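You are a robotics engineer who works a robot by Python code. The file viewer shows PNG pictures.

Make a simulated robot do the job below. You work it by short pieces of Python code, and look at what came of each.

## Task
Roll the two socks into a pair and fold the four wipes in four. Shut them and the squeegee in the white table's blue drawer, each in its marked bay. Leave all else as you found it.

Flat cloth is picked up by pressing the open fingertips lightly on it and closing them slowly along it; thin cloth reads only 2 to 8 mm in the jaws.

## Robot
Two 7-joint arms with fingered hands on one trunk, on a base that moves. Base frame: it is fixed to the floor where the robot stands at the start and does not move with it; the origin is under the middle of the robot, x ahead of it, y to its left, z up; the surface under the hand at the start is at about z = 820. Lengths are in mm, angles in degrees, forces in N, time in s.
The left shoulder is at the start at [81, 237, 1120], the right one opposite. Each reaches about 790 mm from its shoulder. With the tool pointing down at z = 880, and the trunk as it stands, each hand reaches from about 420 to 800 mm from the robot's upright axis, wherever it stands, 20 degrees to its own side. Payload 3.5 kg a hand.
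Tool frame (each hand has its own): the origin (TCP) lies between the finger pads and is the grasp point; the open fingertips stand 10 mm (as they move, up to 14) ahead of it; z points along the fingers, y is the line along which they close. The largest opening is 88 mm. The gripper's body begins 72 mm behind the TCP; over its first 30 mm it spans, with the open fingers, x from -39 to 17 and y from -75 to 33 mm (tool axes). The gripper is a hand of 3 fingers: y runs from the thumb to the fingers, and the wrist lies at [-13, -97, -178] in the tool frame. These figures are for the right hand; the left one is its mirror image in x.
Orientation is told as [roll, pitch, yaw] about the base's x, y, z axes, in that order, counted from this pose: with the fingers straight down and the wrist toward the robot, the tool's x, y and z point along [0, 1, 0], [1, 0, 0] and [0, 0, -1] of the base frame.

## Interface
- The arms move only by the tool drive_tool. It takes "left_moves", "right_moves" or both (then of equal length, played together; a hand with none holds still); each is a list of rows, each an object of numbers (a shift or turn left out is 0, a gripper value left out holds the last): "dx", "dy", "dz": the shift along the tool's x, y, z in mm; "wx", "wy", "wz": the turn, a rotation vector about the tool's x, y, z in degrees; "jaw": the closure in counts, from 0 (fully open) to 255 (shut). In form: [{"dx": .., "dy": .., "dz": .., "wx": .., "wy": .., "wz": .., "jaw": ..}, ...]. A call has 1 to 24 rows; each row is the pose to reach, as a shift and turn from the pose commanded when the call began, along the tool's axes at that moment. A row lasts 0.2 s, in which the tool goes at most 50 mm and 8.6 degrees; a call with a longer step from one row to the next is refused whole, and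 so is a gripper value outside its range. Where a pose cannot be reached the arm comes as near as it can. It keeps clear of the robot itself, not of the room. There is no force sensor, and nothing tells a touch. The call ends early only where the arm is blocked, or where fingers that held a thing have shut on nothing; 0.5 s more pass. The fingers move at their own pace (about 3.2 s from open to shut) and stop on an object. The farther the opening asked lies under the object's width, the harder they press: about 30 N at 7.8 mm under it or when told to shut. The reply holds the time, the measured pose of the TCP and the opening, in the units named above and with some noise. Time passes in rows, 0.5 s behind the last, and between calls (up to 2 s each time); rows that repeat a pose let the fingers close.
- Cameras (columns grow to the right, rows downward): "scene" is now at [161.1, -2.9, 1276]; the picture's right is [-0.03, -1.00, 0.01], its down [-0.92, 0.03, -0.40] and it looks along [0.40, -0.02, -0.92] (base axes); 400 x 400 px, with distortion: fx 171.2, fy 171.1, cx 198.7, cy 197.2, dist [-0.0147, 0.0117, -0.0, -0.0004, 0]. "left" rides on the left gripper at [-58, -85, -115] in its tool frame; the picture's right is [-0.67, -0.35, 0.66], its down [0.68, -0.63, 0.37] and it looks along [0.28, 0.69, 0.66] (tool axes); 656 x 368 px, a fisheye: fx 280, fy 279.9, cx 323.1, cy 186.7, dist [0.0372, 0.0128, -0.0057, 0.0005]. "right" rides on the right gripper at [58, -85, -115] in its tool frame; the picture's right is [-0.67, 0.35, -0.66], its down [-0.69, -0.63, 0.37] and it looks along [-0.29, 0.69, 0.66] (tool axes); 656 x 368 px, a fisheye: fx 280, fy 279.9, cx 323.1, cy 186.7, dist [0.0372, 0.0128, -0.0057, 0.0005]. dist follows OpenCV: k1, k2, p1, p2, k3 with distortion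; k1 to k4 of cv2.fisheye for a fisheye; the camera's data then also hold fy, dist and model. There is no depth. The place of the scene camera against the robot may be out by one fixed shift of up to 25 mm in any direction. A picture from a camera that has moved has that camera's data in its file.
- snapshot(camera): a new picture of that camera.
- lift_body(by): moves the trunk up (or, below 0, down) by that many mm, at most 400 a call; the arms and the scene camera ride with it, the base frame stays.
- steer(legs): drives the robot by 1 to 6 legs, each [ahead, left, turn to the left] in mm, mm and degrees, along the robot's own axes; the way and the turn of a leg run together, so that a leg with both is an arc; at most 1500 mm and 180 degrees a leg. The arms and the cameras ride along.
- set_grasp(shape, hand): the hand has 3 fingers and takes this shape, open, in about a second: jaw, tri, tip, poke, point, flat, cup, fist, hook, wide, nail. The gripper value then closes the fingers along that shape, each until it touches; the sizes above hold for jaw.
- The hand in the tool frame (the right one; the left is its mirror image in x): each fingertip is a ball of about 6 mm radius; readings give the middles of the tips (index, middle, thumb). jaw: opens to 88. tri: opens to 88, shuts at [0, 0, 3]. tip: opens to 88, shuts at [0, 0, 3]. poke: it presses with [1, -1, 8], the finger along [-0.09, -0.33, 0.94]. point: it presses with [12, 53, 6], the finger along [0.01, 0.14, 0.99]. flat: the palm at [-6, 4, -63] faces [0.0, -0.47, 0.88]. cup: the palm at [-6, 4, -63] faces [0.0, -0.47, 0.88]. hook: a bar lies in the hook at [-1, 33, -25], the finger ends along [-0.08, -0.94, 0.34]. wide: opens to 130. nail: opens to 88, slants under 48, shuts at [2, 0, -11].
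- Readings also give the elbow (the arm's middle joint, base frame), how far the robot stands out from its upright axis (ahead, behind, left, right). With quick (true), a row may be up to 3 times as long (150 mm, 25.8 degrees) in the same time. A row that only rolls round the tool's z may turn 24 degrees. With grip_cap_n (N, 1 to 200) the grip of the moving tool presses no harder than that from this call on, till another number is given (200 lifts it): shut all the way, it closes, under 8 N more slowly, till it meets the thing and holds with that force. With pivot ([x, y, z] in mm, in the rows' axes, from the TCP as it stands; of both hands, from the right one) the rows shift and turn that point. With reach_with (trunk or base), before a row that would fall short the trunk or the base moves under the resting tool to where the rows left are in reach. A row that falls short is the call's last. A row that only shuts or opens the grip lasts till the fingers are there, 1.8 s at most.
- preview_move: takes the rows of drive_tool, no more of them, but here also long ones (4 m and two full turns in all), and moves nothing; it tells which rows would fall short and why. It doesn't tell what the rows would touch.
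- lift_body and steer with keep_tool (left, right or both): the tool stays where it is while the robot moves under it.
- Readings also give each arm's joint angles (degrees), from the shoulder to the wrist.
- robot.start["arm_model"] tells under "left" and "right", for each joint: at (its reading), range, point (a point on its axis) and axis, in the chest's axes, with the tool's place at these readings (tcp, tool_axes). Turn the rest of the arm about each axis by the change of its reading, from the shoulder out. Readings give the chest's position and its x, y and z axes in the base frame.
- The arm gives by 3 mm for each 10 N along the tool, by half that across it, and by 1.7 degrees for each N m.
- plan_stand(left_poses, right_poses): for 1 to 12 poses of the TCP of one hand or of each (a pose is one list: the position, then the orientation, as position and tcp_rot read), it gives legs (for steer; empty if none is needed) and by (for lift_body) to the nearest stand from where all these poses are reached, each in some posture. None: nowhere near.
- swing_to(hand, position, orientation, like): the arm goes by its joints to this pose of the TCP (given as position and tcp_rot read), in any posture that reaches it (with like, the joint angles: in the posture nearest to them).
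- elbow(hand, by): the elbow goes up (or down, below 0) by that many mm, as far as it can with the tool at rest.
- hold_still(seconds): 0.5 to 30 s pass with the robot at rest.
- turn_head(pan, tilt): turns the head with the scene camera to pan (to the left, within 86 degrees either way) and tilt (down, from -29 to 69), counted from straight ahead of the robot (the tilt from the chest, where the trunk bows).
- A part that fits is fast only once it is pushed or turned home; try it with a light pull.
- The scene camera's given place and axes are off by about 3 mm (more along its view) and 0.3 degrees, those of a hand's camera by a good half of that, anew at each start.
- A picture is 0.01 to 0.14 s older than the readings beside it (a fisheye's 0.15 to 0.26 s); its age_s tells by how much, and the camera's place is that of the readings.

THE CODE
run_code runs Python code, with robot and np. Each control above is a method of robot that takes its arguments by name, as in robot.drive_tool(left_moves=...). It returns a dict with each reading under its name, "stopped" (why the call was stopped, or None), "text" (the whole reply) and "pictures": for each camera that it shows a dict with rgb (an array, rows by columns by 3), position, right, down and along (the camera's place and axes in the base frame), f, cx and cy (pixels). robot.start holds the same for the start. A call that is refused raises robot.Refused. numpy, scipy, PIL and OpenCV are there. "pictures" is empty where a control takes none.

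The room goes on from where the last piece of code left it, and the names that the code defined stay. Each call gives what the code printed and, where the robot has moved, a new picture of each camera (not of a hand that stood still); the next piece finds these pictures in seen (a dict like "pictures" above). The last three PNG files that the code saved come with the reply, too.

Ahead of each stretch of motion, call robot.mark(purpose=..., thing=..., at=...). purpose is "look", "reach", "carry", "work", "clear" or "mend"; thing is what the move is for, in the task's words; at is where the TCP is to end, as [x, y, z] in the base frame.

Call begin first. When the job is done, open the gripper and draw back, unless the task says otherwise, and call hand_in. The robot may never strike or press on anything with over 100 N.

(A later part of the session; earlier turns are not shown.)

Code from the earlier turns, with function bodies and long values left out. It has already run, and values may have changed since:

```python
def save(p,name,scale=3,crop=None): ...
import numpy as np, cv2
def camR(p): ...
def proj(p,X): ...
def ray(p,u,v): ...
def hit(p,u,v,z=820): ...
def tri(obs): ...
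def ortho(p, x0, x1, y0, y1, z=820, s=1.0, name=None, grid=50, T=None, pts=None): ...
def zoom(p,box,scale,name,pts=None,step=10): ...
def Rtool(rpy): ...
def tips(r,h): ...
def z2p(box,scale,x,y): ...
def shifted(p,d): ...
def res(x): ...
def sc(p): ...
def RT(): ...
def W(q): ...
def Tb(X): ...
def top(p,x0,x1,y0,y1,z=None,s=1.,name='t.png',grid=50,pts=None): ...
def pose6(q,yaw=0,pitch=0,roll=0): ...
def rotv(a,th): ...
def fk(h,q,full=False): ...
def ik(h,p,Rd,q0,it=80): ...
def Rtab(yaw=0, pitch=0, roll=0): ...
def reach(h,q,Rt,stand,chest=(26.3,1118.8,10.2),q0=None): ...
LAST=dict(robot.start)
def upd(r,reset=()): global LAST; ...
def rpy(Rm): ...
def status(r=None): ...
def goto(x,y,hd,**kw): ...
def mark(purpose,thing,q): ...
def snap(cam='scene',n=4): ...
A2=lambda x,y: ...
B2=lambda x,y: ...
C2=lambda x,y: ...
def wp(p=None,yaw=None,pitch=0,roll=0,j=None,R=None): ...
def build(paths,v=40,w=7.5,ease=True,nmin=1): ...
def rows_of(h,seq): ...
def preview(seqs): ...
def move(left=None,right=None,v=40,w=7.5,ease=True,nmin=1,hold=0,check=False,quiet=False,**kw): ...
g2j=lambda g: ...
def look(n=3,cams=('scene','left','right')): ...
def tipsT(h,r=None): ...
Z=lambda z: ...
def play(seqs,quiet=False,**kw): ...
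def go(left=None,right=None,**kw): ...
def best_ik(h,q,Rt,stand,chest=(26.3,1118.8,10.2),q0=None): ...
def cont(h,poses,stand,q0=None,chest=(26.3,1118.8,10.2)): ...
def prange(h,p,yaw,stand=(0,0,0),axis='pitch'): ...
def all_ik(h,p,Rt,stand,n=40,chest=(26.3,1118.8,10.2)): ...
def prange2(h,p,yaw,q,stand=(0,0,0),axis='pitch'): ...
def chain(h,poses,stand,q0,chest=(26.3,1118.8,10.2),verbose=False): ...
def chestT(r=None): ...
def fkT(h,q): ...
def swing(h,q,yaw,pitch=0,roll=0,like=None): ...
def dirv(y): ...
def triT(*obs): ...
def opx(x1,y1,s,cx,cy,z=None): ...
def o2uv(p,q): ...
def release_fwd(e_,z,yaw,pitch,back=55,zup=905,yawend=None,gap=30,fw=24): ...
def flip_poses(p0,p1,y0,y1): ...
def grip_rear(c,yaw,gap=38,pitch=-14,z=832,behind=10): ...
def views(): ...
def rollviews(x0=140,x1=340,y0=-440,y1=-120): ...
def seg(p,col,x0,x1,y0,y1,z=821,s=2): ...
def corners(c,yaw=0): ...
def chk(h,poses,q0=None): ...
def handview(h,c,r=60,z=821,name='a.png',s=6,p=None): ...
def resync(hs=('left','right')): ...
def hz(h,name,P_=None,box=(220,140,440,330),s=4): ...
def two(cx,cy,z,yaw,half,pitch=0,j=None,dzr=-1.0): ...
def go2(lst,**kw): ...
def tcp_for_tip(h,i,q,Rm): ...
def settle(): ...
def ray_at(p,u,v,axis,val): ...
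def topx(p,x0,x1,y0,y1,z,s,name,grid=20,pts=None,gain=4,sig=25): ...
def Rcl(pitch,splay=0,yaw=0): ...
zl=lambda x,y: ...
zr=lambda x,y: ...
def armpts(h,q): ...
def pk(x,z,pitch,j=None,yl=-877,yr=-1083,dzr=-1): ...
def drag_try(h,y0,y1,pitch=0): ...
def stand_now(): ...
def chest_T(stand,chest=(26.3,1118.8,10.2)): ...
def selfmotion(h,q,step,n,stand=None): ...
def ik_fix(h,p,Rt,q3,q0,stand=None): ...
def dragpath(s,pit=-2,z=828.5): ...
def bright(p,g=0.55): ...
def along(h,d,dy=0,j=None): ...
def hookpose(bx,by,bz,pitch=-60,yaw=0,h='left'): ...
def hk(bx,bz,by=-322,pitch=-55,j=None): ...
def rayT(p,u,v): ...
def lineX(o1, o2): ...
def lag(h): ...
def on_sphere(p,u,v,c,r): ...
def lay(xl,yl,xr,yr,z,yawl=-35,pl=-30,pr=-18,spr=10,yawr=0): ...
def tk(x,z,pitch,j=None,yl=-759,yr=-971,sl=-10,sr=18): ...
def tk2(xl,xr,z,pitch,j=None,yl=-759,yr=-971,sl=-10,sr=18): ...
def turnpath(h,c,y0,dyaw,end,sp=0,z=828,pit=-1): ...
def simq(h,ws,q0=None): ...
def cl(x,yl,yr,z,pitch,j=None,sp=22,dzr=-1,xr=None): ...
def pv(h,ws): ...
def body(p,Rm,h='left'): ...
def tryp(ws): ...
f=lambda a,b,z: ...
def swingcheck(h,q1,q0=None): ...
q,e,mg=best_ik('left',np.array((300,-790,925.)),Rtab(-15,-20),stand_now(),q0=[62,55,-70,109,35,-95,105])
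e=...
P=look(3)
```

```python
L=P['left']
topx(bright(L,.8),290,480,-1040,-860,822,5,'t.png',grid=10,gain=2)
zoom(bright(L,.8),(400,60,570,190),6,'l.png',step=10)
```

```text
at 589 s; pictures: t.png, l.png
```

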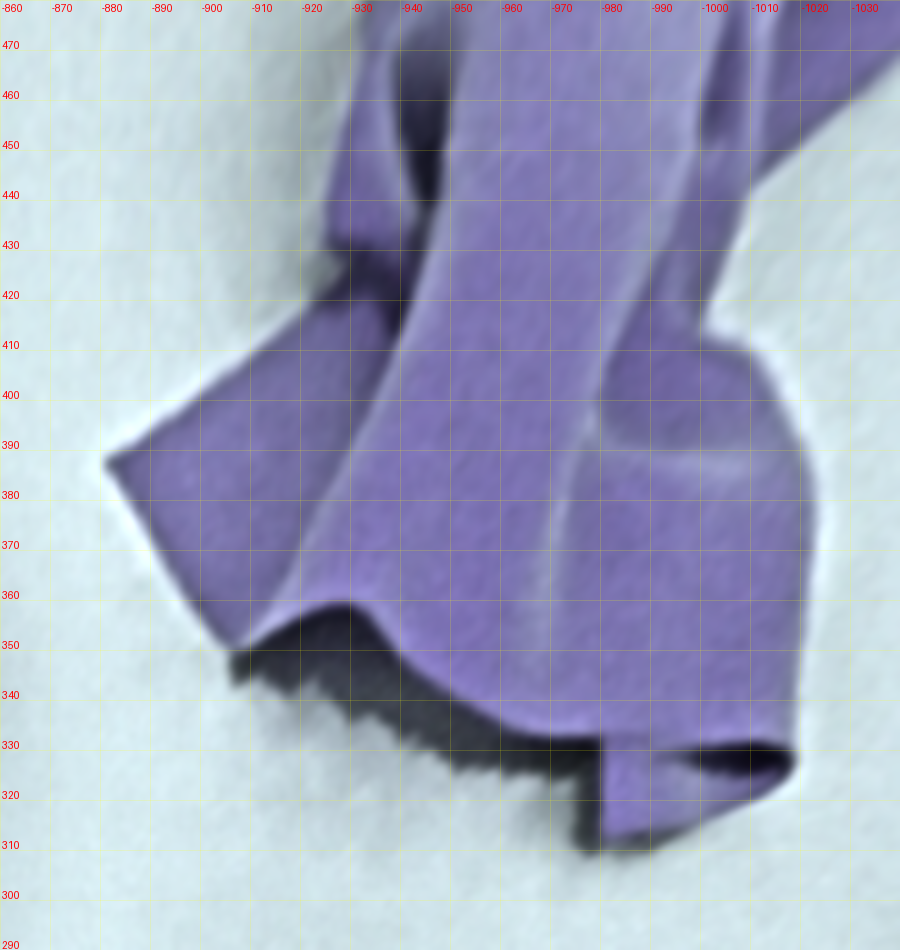

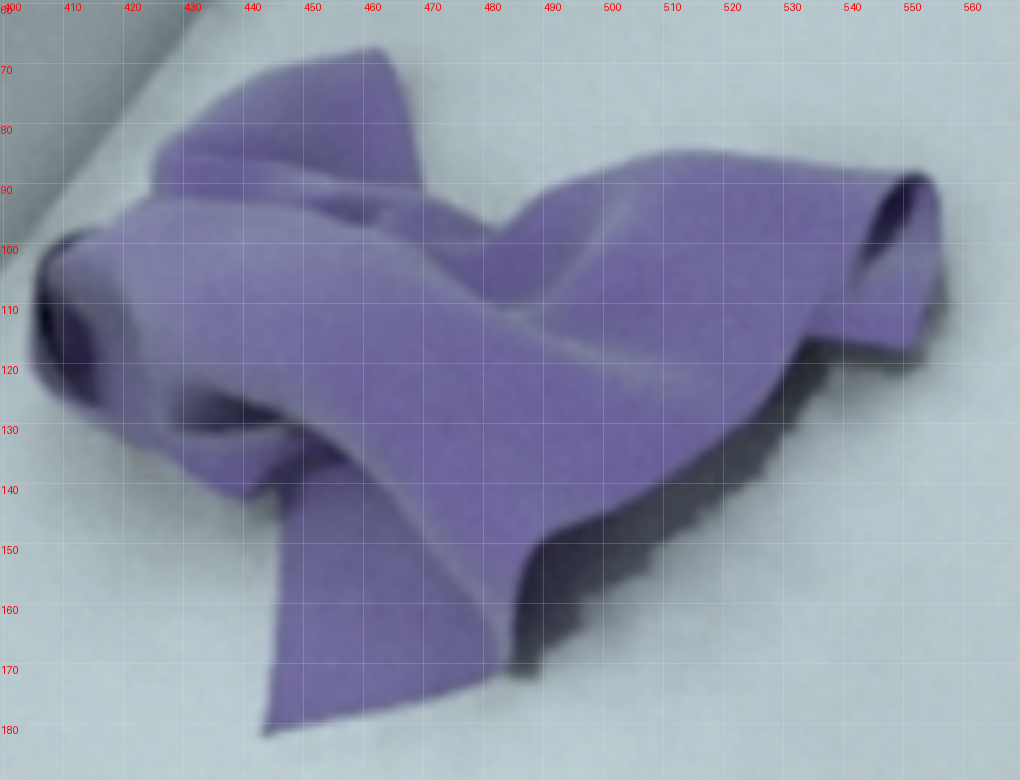

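```python
mark('reach','purple wipe',(345,-994,826))
Lw=[wp((330,-820,905),-18,-14,j=g2j(30)),wp((345,-835,890),-20,-10,j=g2j(30))]
Rw=[wp((335,-995,872),6,-12,j=g2j(34)),wp((346,-994,827),8,-5,j=g2j(34))]
r=go(left=Lw,right=Rw,v=26)
print(tipsT('right'),lag('right'))
r=go(right=[wp((346,-994,826),8,-5,j=255)],hold=2,grip_cap_n=13)
P=look(2); save(P['left'],'l.png',1.6); save(P['right'],'r.png',1.6)
```

```text
t 591.5 stopped None stand [-255. -793.] 0.3 chest z 1117.5
  left [ 345.1 -834.5  890.2] cmd [ 345. -835.  890.] rpy [  0.1 -10.  -19.8] gap 30.7 [[-5.2, 20.9, 3.3], [8.8, 21.6, 3.5], [0.2, -20.4, 1.7]] q [79, 27, -63, 88, 56, -79, 82]
  right [ 346.3 -994.4  830.5] cmd [ 346. -994.  827.] rpy [ 0.3 -4.8  7.8] gap 34.8 [[4.7, 23.0, 2.8], [-10.4, 22.9, 3.3], [-0.8, -22.0, 1.5]] q [68, 61, -67, 100, 58, -62, 78]
[[  368.57378775  -986.62836273   829.65897136]
 [  370.57198805 -1001.59280426   829.07357821]
 [  324.78845946  -998.18436294   827.16019457]] [ 0.3 -0.4  3.5]
t 595.3 stopped None stand [-255. -793.] 0.3 chest z 1117.4
  left [ 345.1 -834.5  889.9] cmd [ 345. -835.  890.] rpy [  0.1 -10.  -19.8] gap 30.7 [[-5.2, 20.9, 3.3], [8.8, 21.6, 3.5], [0.2, -20.4, 1.7]] q [79, 28, -63, 88, 56, -80, 82]
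  right [ 346.4 -994.7  828. ] cmd [ 346. -994.  826.] rpy [ 0.3 -5.2  7.8] gap 10.8 [[3.6, 8.1, 2.7], [-9.2, 9.4, 1.5], [1.6, -4.1, 0.6]] q [67, 61, -67, 100, 57, -62, 78]
at 595 s; pictures: scene, right, left, l.png, r.png
```

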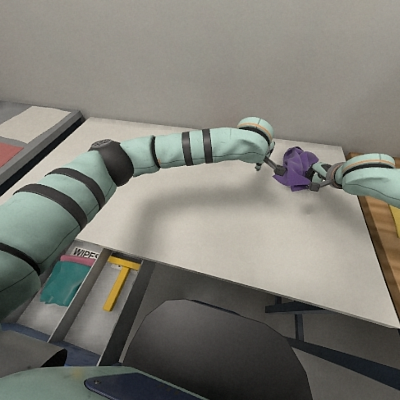

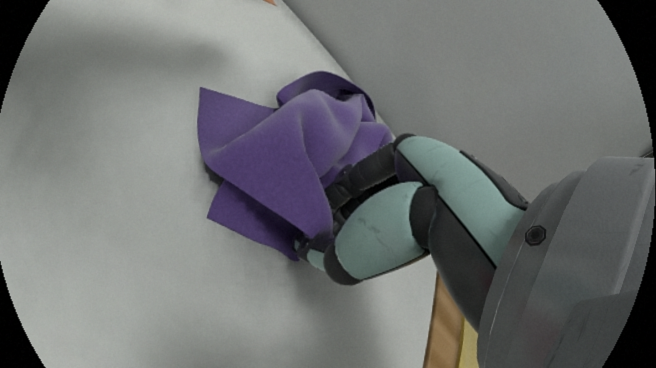

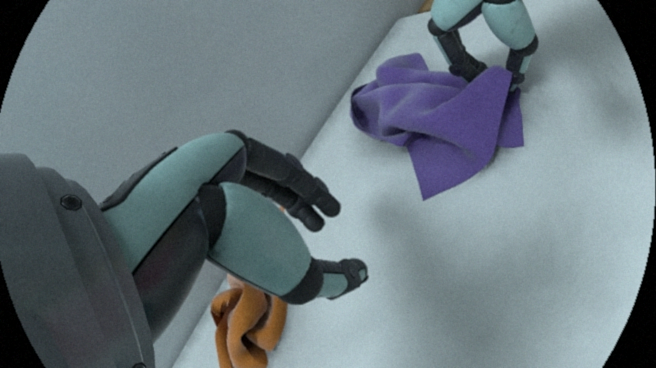

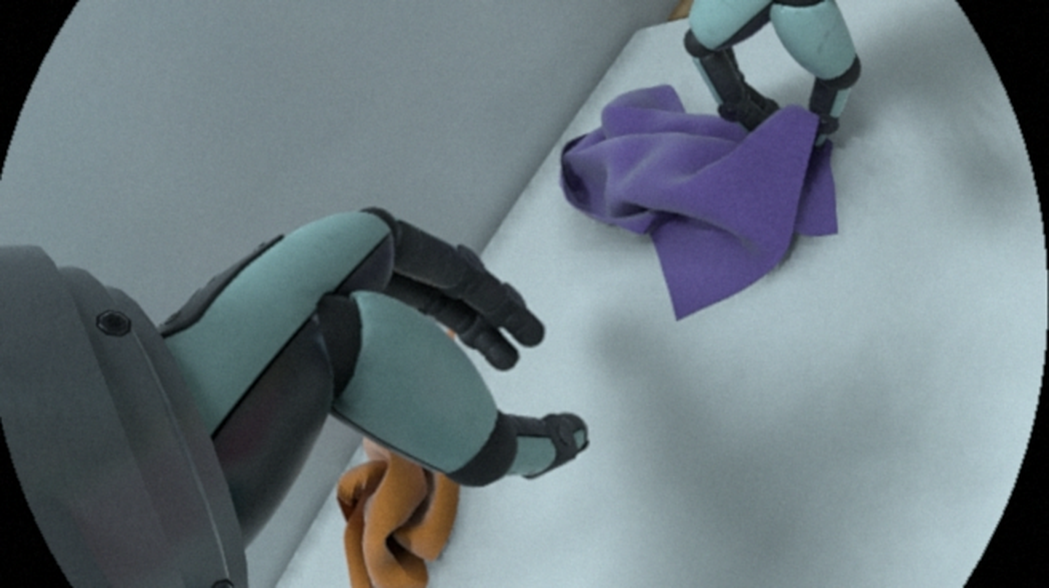

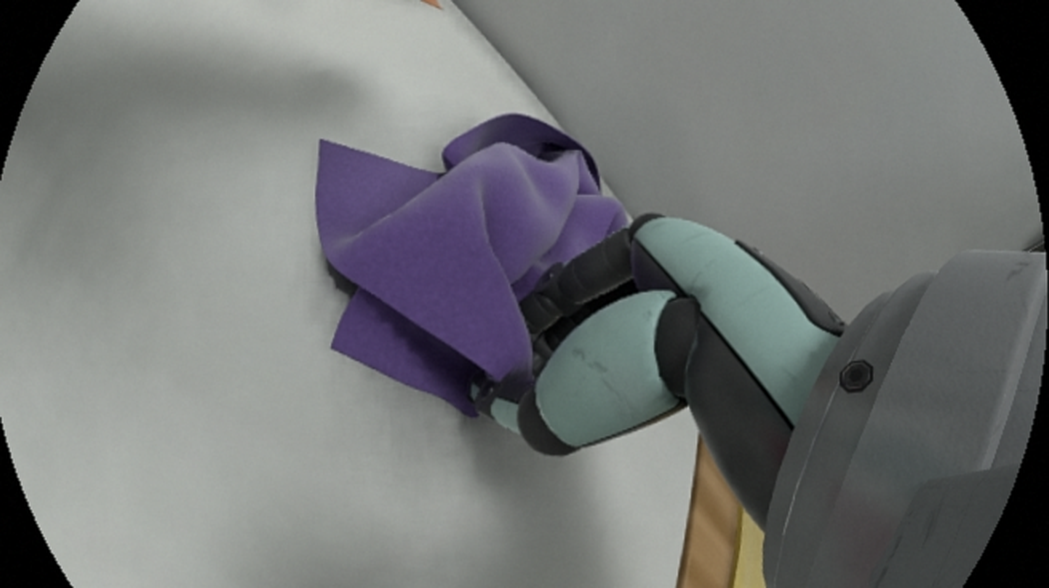

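```python
L=snap('left',4); Rr=snap('right',4)
topx(bright(L,.8),290,460,-1020,-860,822,5,'t.png',grid=10,gain=2)
topx(bright(Rr,.8),290,460,-1020,-860,822,5,'t2.png',grid=10,gain=2)
print(triT((L,424,199.5),(Rr,200,87.5)))
```

```text
(array([ 363.4, -887.5,  822.1]), [[0.5, 0.7], [1.0, -0.4]])
at 595 s; pictures: t.png, t2.png
```

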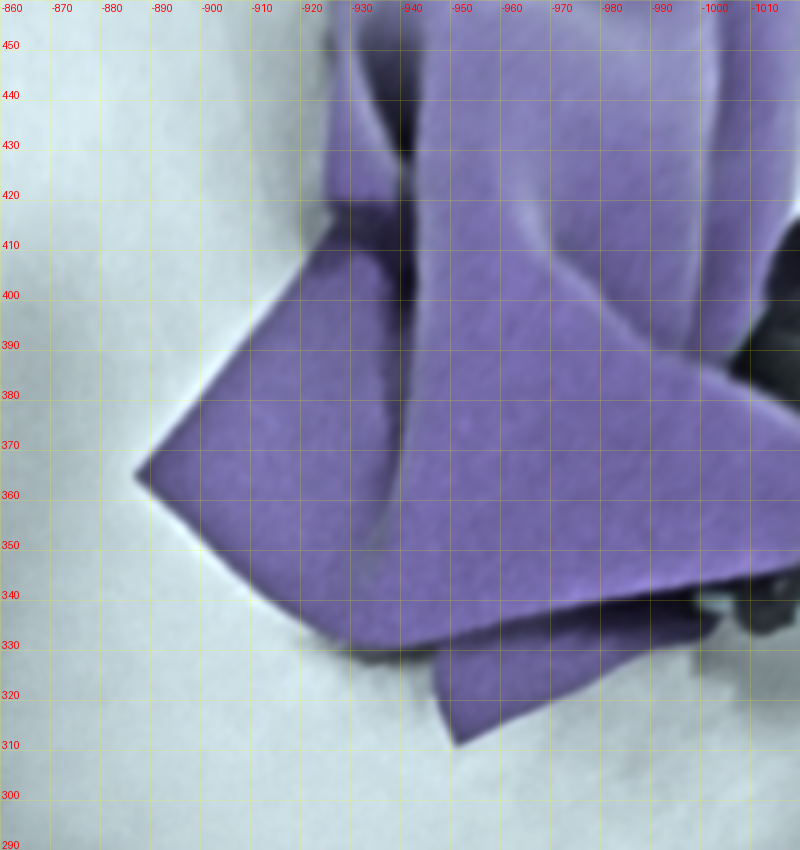

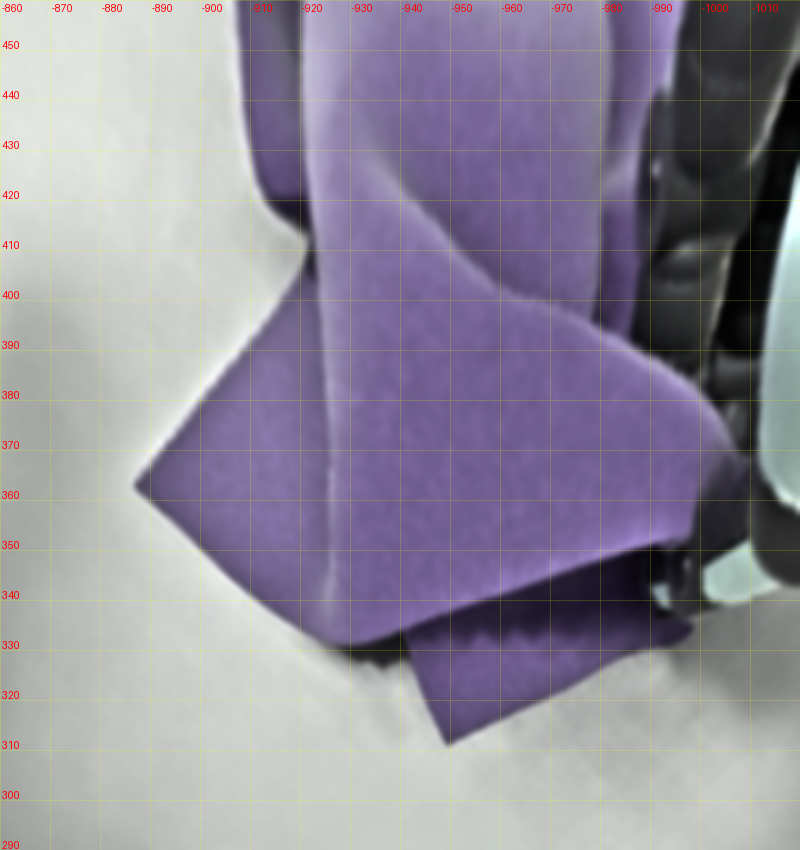

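```python
mark('mend','purple wipe',(368,-908,858))
r=go(right=[wp((346,-994,829),8,-5,j=g2j(26))],hold=1,grip_cap_n=200,quiet=True)
Lw=[wp((350,-850,880),-20,-9,j=g2j(28)),wp((365,-897,856),R=Rcl(-5,-6,-22),j=g2j(28))]
Rw=[wp((346,-1004,862),R=Rcl(-6,6,16),j=g2j(30)),wp((335,-1025,880),R=Rcl(-8,8,25),j=g2j(30))]
r=go(left=Lw,right=Rw,v=20)
L=snap('left',4); Rr=snap('right',4)
topx(bright(L,.8),290,460,-1030,-860,822,5,'t.png',grid=10,gain=2)
topx(bright(Rr,.8),290,460,-1030,-860,822,5,'t2.png',grid=10,gain=2)
```

```text
t 599.7 stopped None stand [-255. -793.] 0.3 chest z 1118.1
  left [ 365.5 -897.   855.8] cmd [ 365. -897.  856.] rpy [ -6.1  -4.9 -21.8] gap 29.5 [[-5.6, 19.6, 3.5], [8.7, 20.3, 2.8], [0.2, -20.4, 1.7]] q [82, 15, -63, 65, 60, -66, 69]
  right [  336.4 -1026.2   880.6] cmd [  335. -1025.   880.] rpy [ 8.  -8.1 24.8] gap 30.0 [[5.0, 21.4, 3.0], [-9.6, 20.1, 3.0], [-0.4, -22.5, 1.9]] q [69, 74, -67, 99, 86, -38, 34]
at 600 s; pictures: scene, right, left, t.png, t2.png
```

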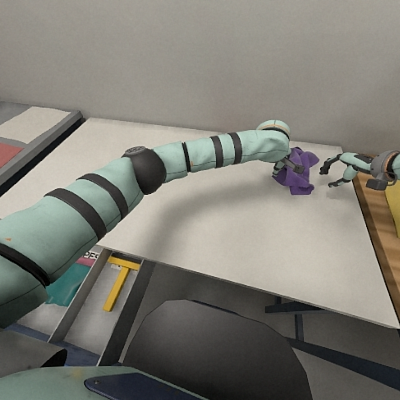

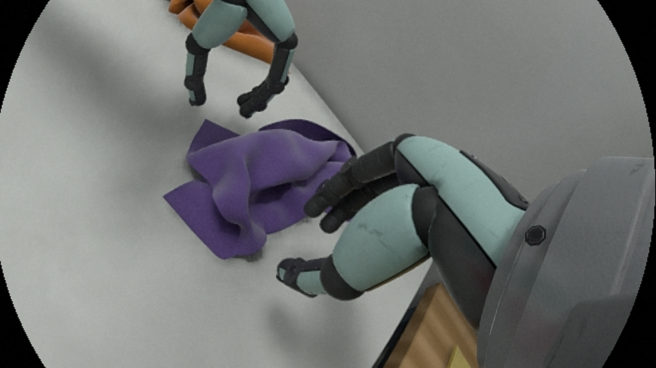

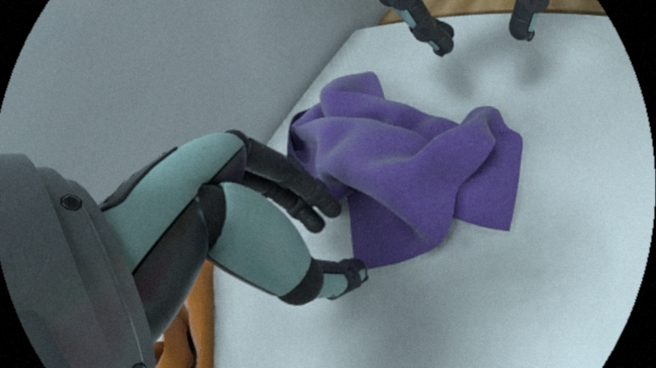

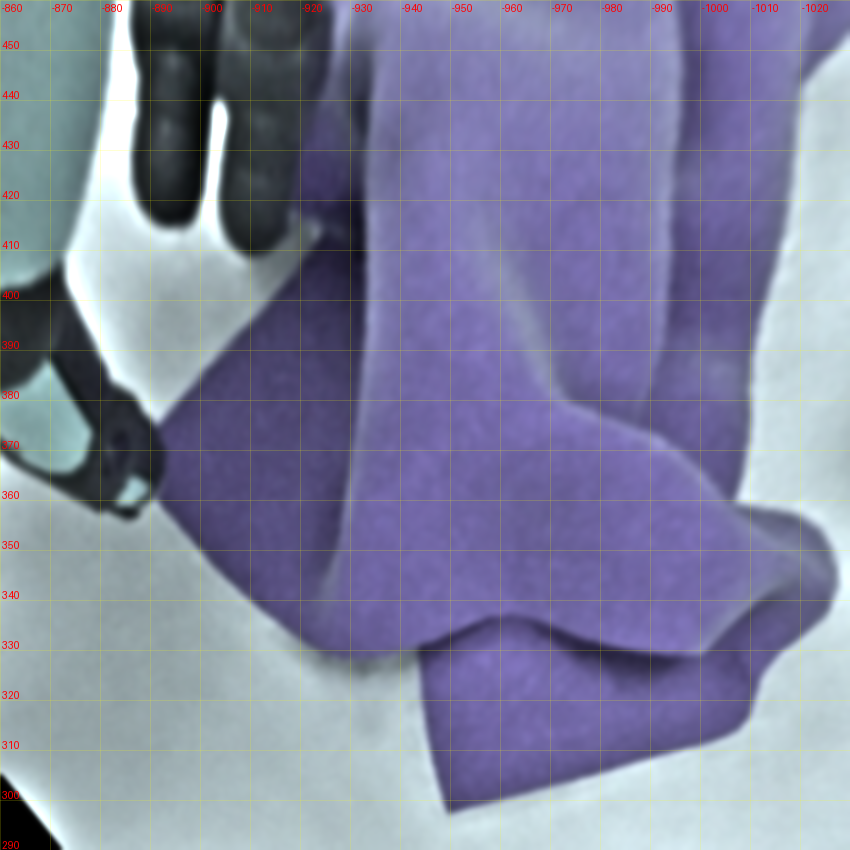

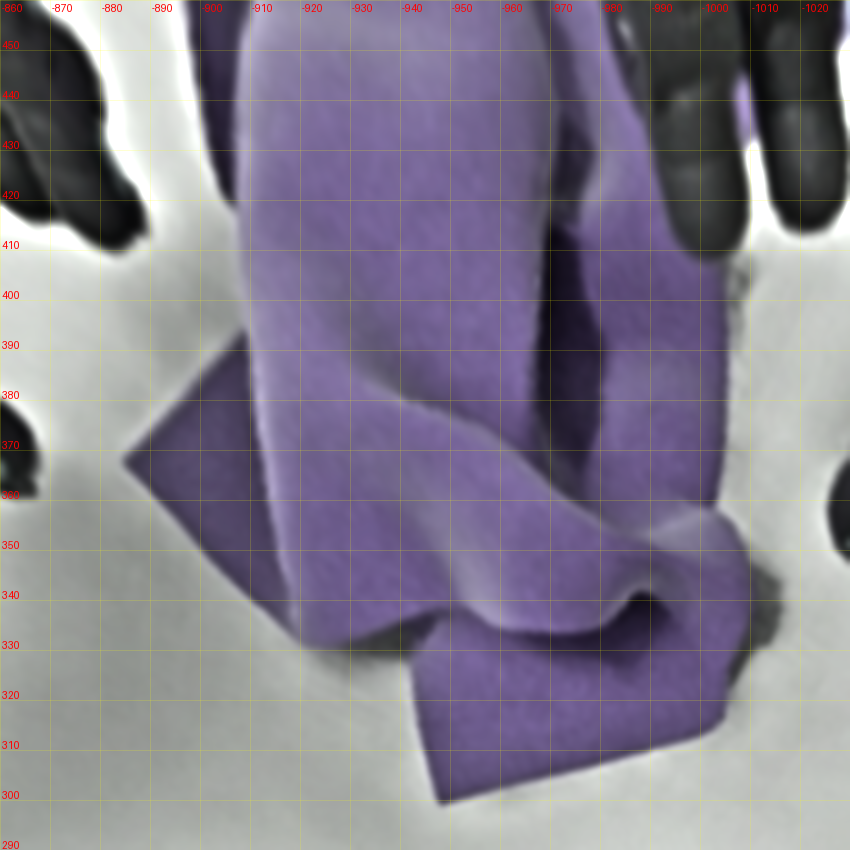

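```python
mark('reach','purple wipe',(369,-911,827))
Ra=Rcl(-3,0,-14)
ws=[wp((368,-901,836),R=Ra),wp((368,-905,829.5),R=Ra),wp((368,-911,826.5),R=Ra)]
print(pv('left',ws))
r=go(left=ws,v=10)
print(tipsT('left'),lag('left'))
r=go(left=[wp((368,-911,826.5),R=Ra,j=255)],hold=2,grip_cap_n=13)
P=look(2); save(P['left'],'l.png',1.6); save(P['right'],'r.png',1.6)
```

```text
every row is in reach
t 601.2 stopped None stand [-255. -793.] 0.3 chest z 1118.4
  left [ 368.4 -909.5  831. ] cmd [ 368.  -911.   826.5] rpy [  0.3  -2.7 -14. ] gap 29.0 [[-5.6, 19.6, 3.5], [8.7, 20.3, 2.8], [3.9, -21.1, 2.6]] q [84, 5, -65, 52, 56, -72, 76]
  right [  335.2 -1025.8   880.2] cmd [  335. -1025.   880.] rpy [ 8.  -8.1 24.8] gap 30.0 [[5.0, 21.4, 3.0], [-9.6, 20.1, 3.0], [-0.4, -22.5, 1.9]] q [69, 74, -67, 99, 86, -38, 34]
[[ 386.19338894 -919.71870182  828.39793095]
 [ 390.29497405 -906.00754635  829.20490995]
 [ 348.99986989 -900.65947736  827.42937341]] [0.4 1.5 4.5]
t 605.0 stopped None stand [-255. -793.] 0.3 chest z 1118.3
  left [ 369.2 -911.1  830.9] cmd [ 368.  -911.   826.5] rpy [  0.3  -3.2 -14. ] gap 0.0 [[-5.9, 3.8, 3.6], [8.8, 1.1, 3.7], [0.5, 0.0, 2.2]] q [84, 5, -65, 52, 56, -72, 77]
  right [  335.5 -1026.5   880.1] cmd [  335. -1025.   880.] rpy [ 8.  -8.1 24.8] gap 30.0 [[5.0, 21.4, 3.0], [-9.6, 20.1, 3.0], [-0.4, -22.5, 1.9]] q [69, 74, -67, 99, 86, -38, 34]
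at 605 s; pictures: scene, left, l.png, r.png
```

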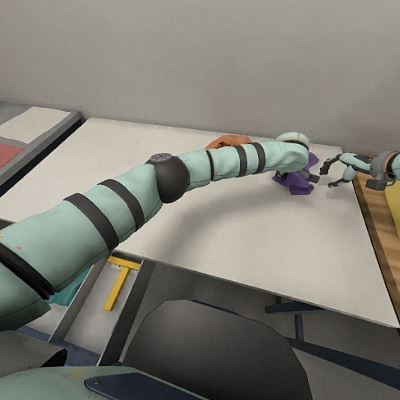

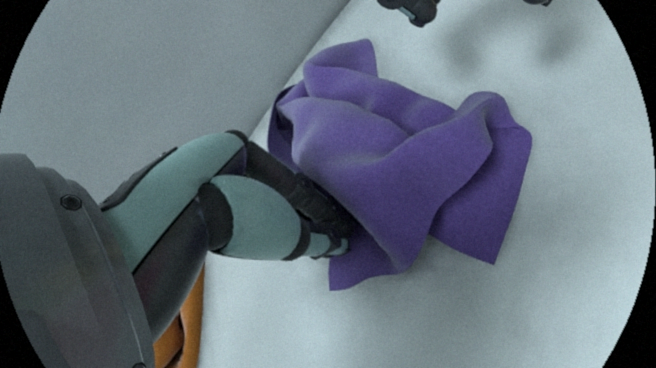

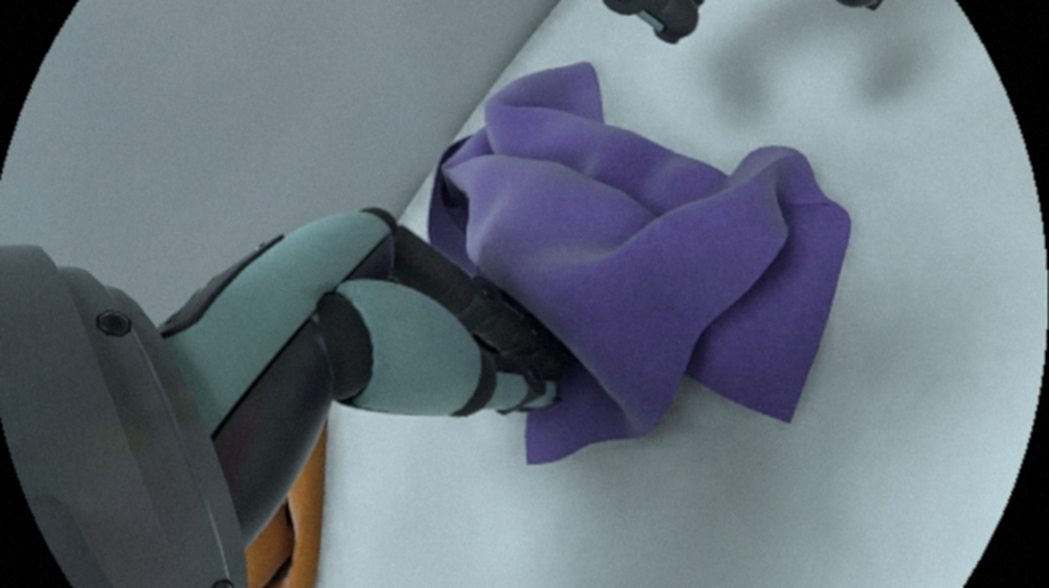

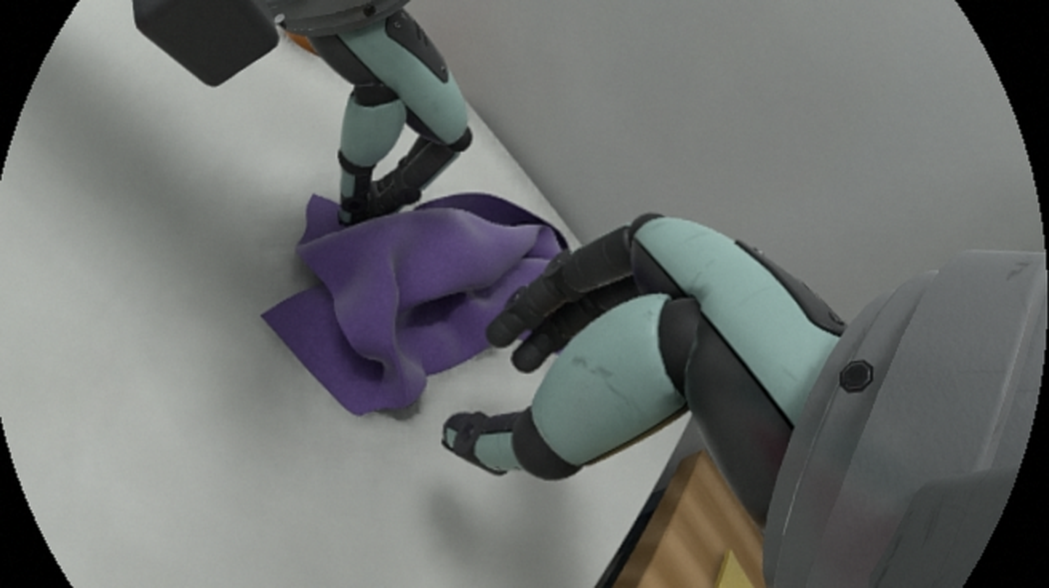

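```python
mark('mend','purple wipe',(360,-905,848))
r=go(left=[wp((368,-909,840),R=Ra),wp((364,-900,850),R=Ra,j=g2j(34))],v=14,hold=2,grip_cap_n=200)
L=snap('left',4); Rr=snap('right',4)
topx(bright(L,.8),280,450,-1030,-860,822,5,'t.png',grid=10,gain=2)
topx(bright(Rr,.8),280,450,-1030,-860,822,5,'t2.png',grid=10,gain=2)
```

```text
t 607.8 stopped None stand [-255. -793.] 0.3 chest z 1118.6
  left [ 364.8 -900.1  849.8] cmd [ 364. -900.  850.] rpy [  0.1  -3.  -14. ] gap 32.4 [[-5.4, 23.4, 4.1], [10.4, 22.4, 3.3], [0.2, -23.9, 2.8]] q [85, 10, -66, 60, 59, -76, 80]
  right [  336.1 -1026.5   879.9] cmd [  335. -1025.   880.] rpy [ 8.  -8.1 24.8] gap 30.0 [[5.0, 21.4, 3.0], [-9.6, 20.1, 3.0], [-0.4, -22.5, 1.9]] q [69, 74, -67, 99, 86, -38, 34]
at 608 s; pictures: scene, left, t.png, t2.png
```

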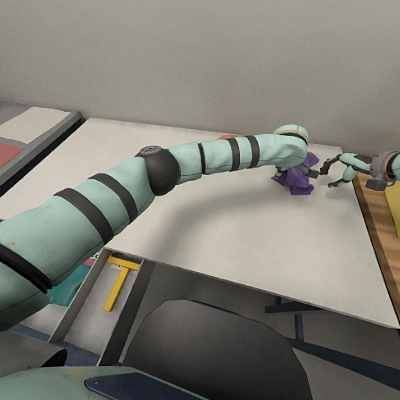

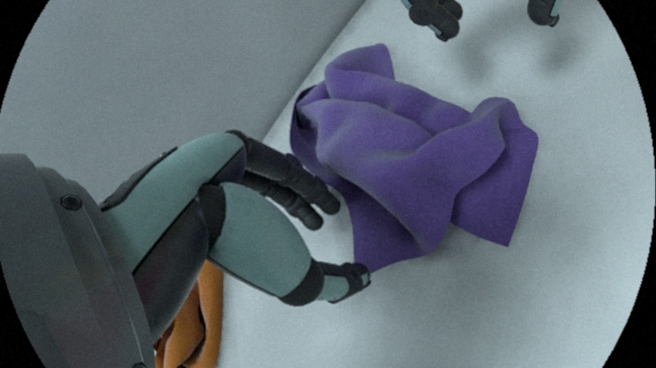

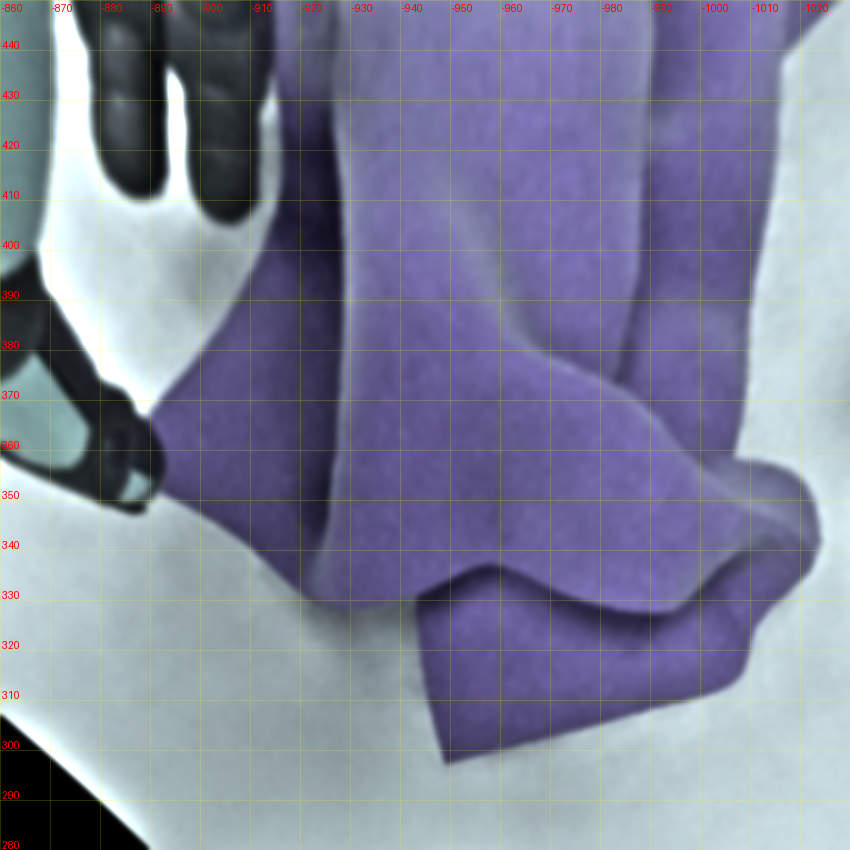

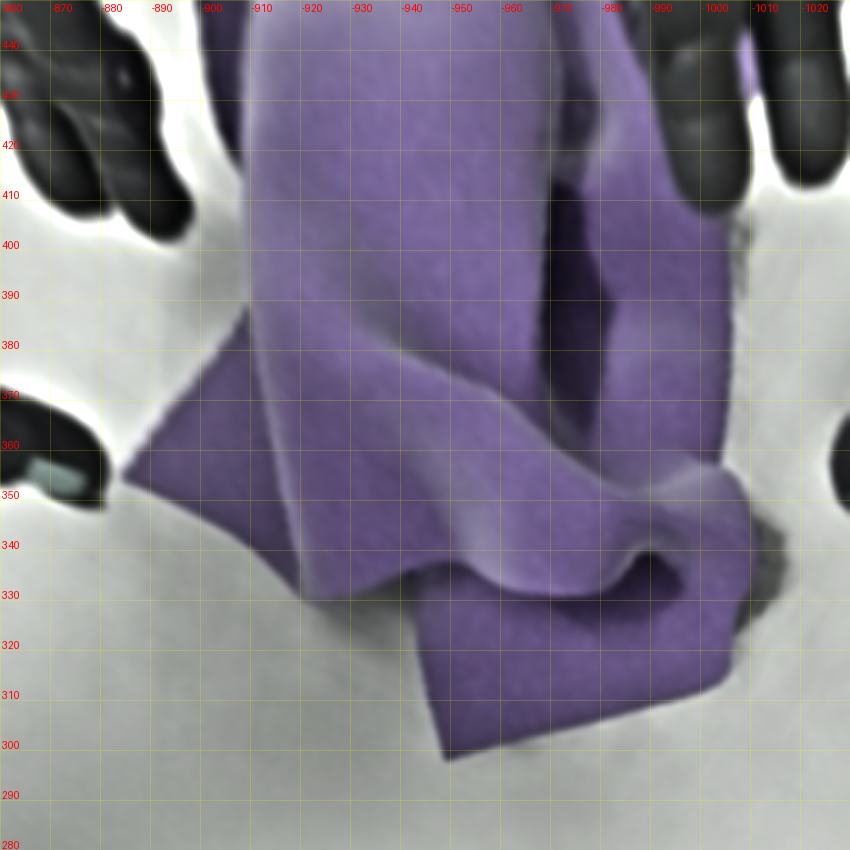

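```python
Ra=Rcl(-4,0,-6)
ws=[wp((366,-902,837),R=Ra,j=g2j(32)),wp((366,-917,834),R=Ra),wp((366,-917,827),R=Ra)]
print(pv('left',ws))
r=go(left=ws,v=9)
print(tipsT('left'),lag('left'))
L=snap('left',3); zoom(bright(L,.7),(280,140,480,330),5,'l.png',step=0)
```

```text
every row is in reach
t 609.2 stopped None stand [-255. -793.] 0.3 chest z 1119.0
  left [ 365.8 -916.8  831.6] cmd [ 366. -917.  827.] rpy [ 0.1 -3.8 -6.2] gap 31.7 [[-5.1, 22.2, 4.3], [9.7, 22.3, 3.3], [0.8, -21.9, 1.9]] q [86, 2, -66, 49, 54, -77, 87]
  right [  334.8 -1025.9   880.8] cmd [  335. -1025.   880.] rpy [ 8.  -8.2 24.8] gap 30.0 [[5.0, 21.4, 3.0], [-9.6, 20.1, 3.0], [-0.4, -22.5, 1.9]] q [69, 74, -67, 99, 86, -38, 34]
[[ 387.59333783 -924.28937028  828.7718592 ]
 [ 389.22314583 -909.58112732  829.80206061]
 [ 344.32560606 -913.65850056  828.25417487]] [-0.2  0.2  4.6]
at 609 s; pictures: scene, left, l.png
```

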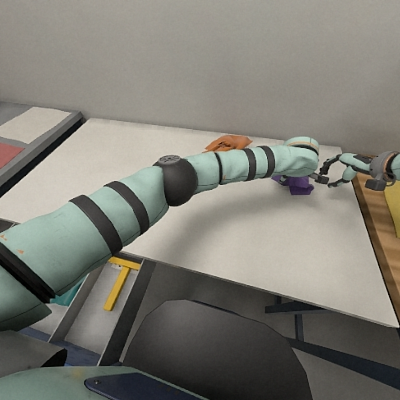

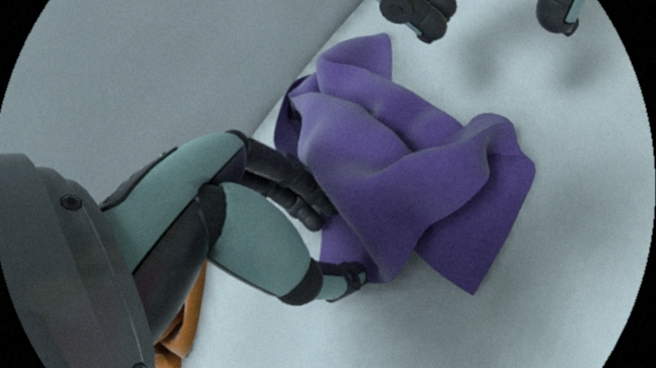

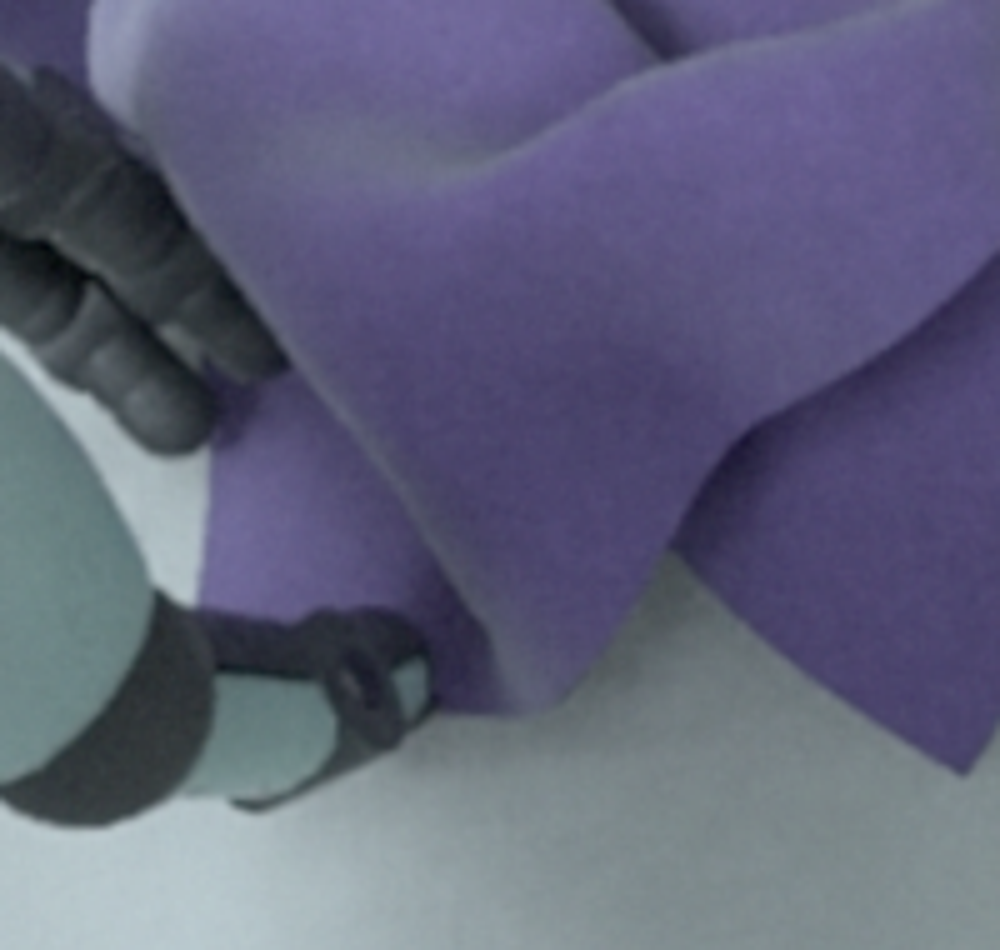

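```python
r=go(left=[wp((366,-917,827),R=Ra,j=255)],hold=2,grip_cap_n=13)
P=look(2); zoom(bright(P['left'],.7),(280,140,480,330),5,'l.png',step=0); save(P['right'],'r.png',1.6)
```

```text
t 613.1 stopped None stand [-255. -793.] 0.3 chest z 1118.6
  left [ 366.7 -917.7  829.6] cmd [ 366. -917.  827.] rpy [ 0.1 -4.  -6.2] gap 0.0 [[-5.9, -1.1, 1.8], [9.9, -0.6, 1.8], [0.6, 1.9, 2.4]] q [85, 2, -67, 50, 54, -77, 88]
  right [  335.8 -1026.5   880.1] cmd [  335. -1025.   880.] rpy [ 8.  -8.1 24.8] gap 30.0 [[5.0, 21.4, 3.0], [-9.6, 20.1, 3.0], [-0.4, -22.5, 1.9]] q [69, 74, -67, 99, 86, -38, 34]
at 613 s; pictures: scene, left, l.png, r.png
```

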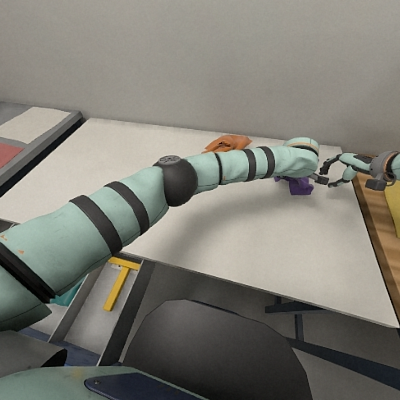

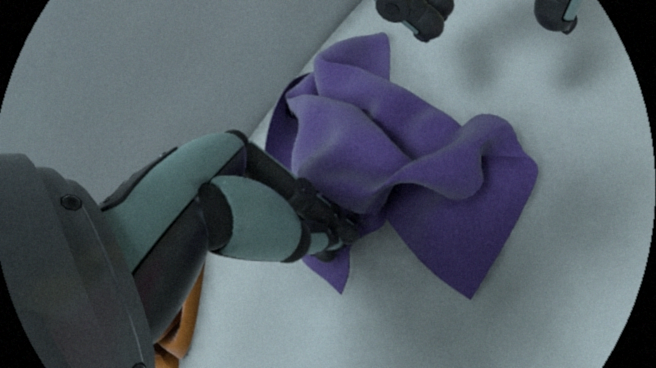

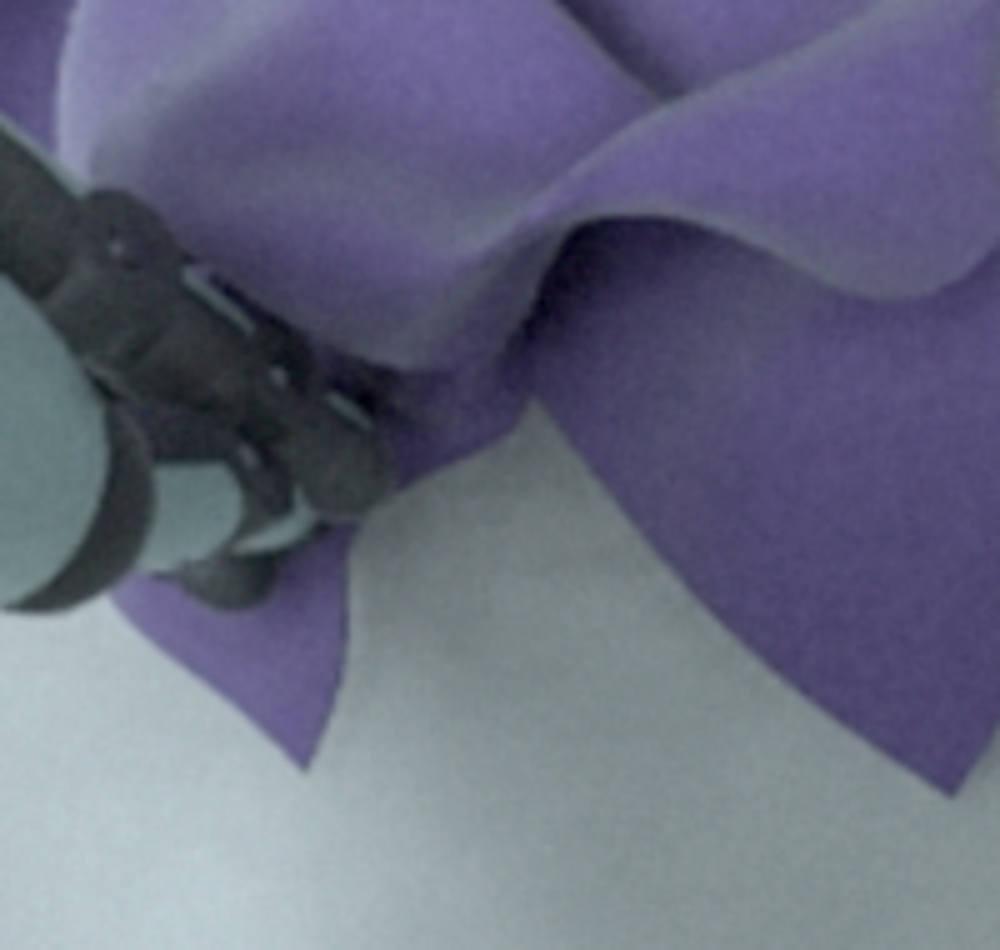

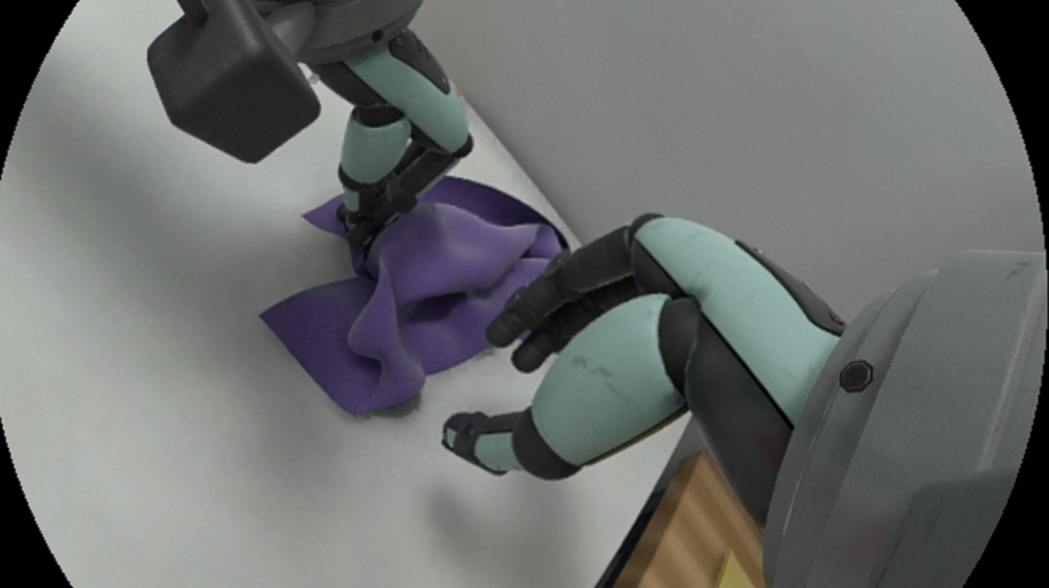

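```python
r=go(left=[wp((366,-914,842),R=Ra),wp((362,-890,858),R=Rcl(-5,-3,-14),j=g2j(44))],v=14,hold=2,grip_cap_n=200)
L=snap('left',4); Rr=snap('right',4)
topx(bright(L,.8),280,450,-1030,-860,822,5,'t.png',grid=10,gain=2)
topx(bright(Rr,.8),280,450,-1030,-860,822,5,'t2.png',grid=10,gain=2)
```

```text
t 615.8 stopped None stand [-255. -793.] 0.3 chest z 1118.6
  left [ 362.2 -890.2  857.5] cmd [ 362. -890.  858.] rpy [ -3.   -5.  -13.8] gap 42.2 [[-4.9, 26.9, 3.9], [8.6, 26.9, 3.5], [0.0, -27.9, 3.1]] q [82, 14, -64, 67, 56, -76, 82]
  right [  336.2 -1026.6   879.8] cmd [  335. -1025.   880.] rpy [ 8.  -8.1 24.8] gap 30.0 [[5.0, 21.4, 3.0], [-9.6, 20.1, 3.0], [-0.4, -22.5, 1.9]] q [69, 74, -67, 99, 86, -38, 34]
at 616 s; pictures: scene, left, t.png, t2.png
```

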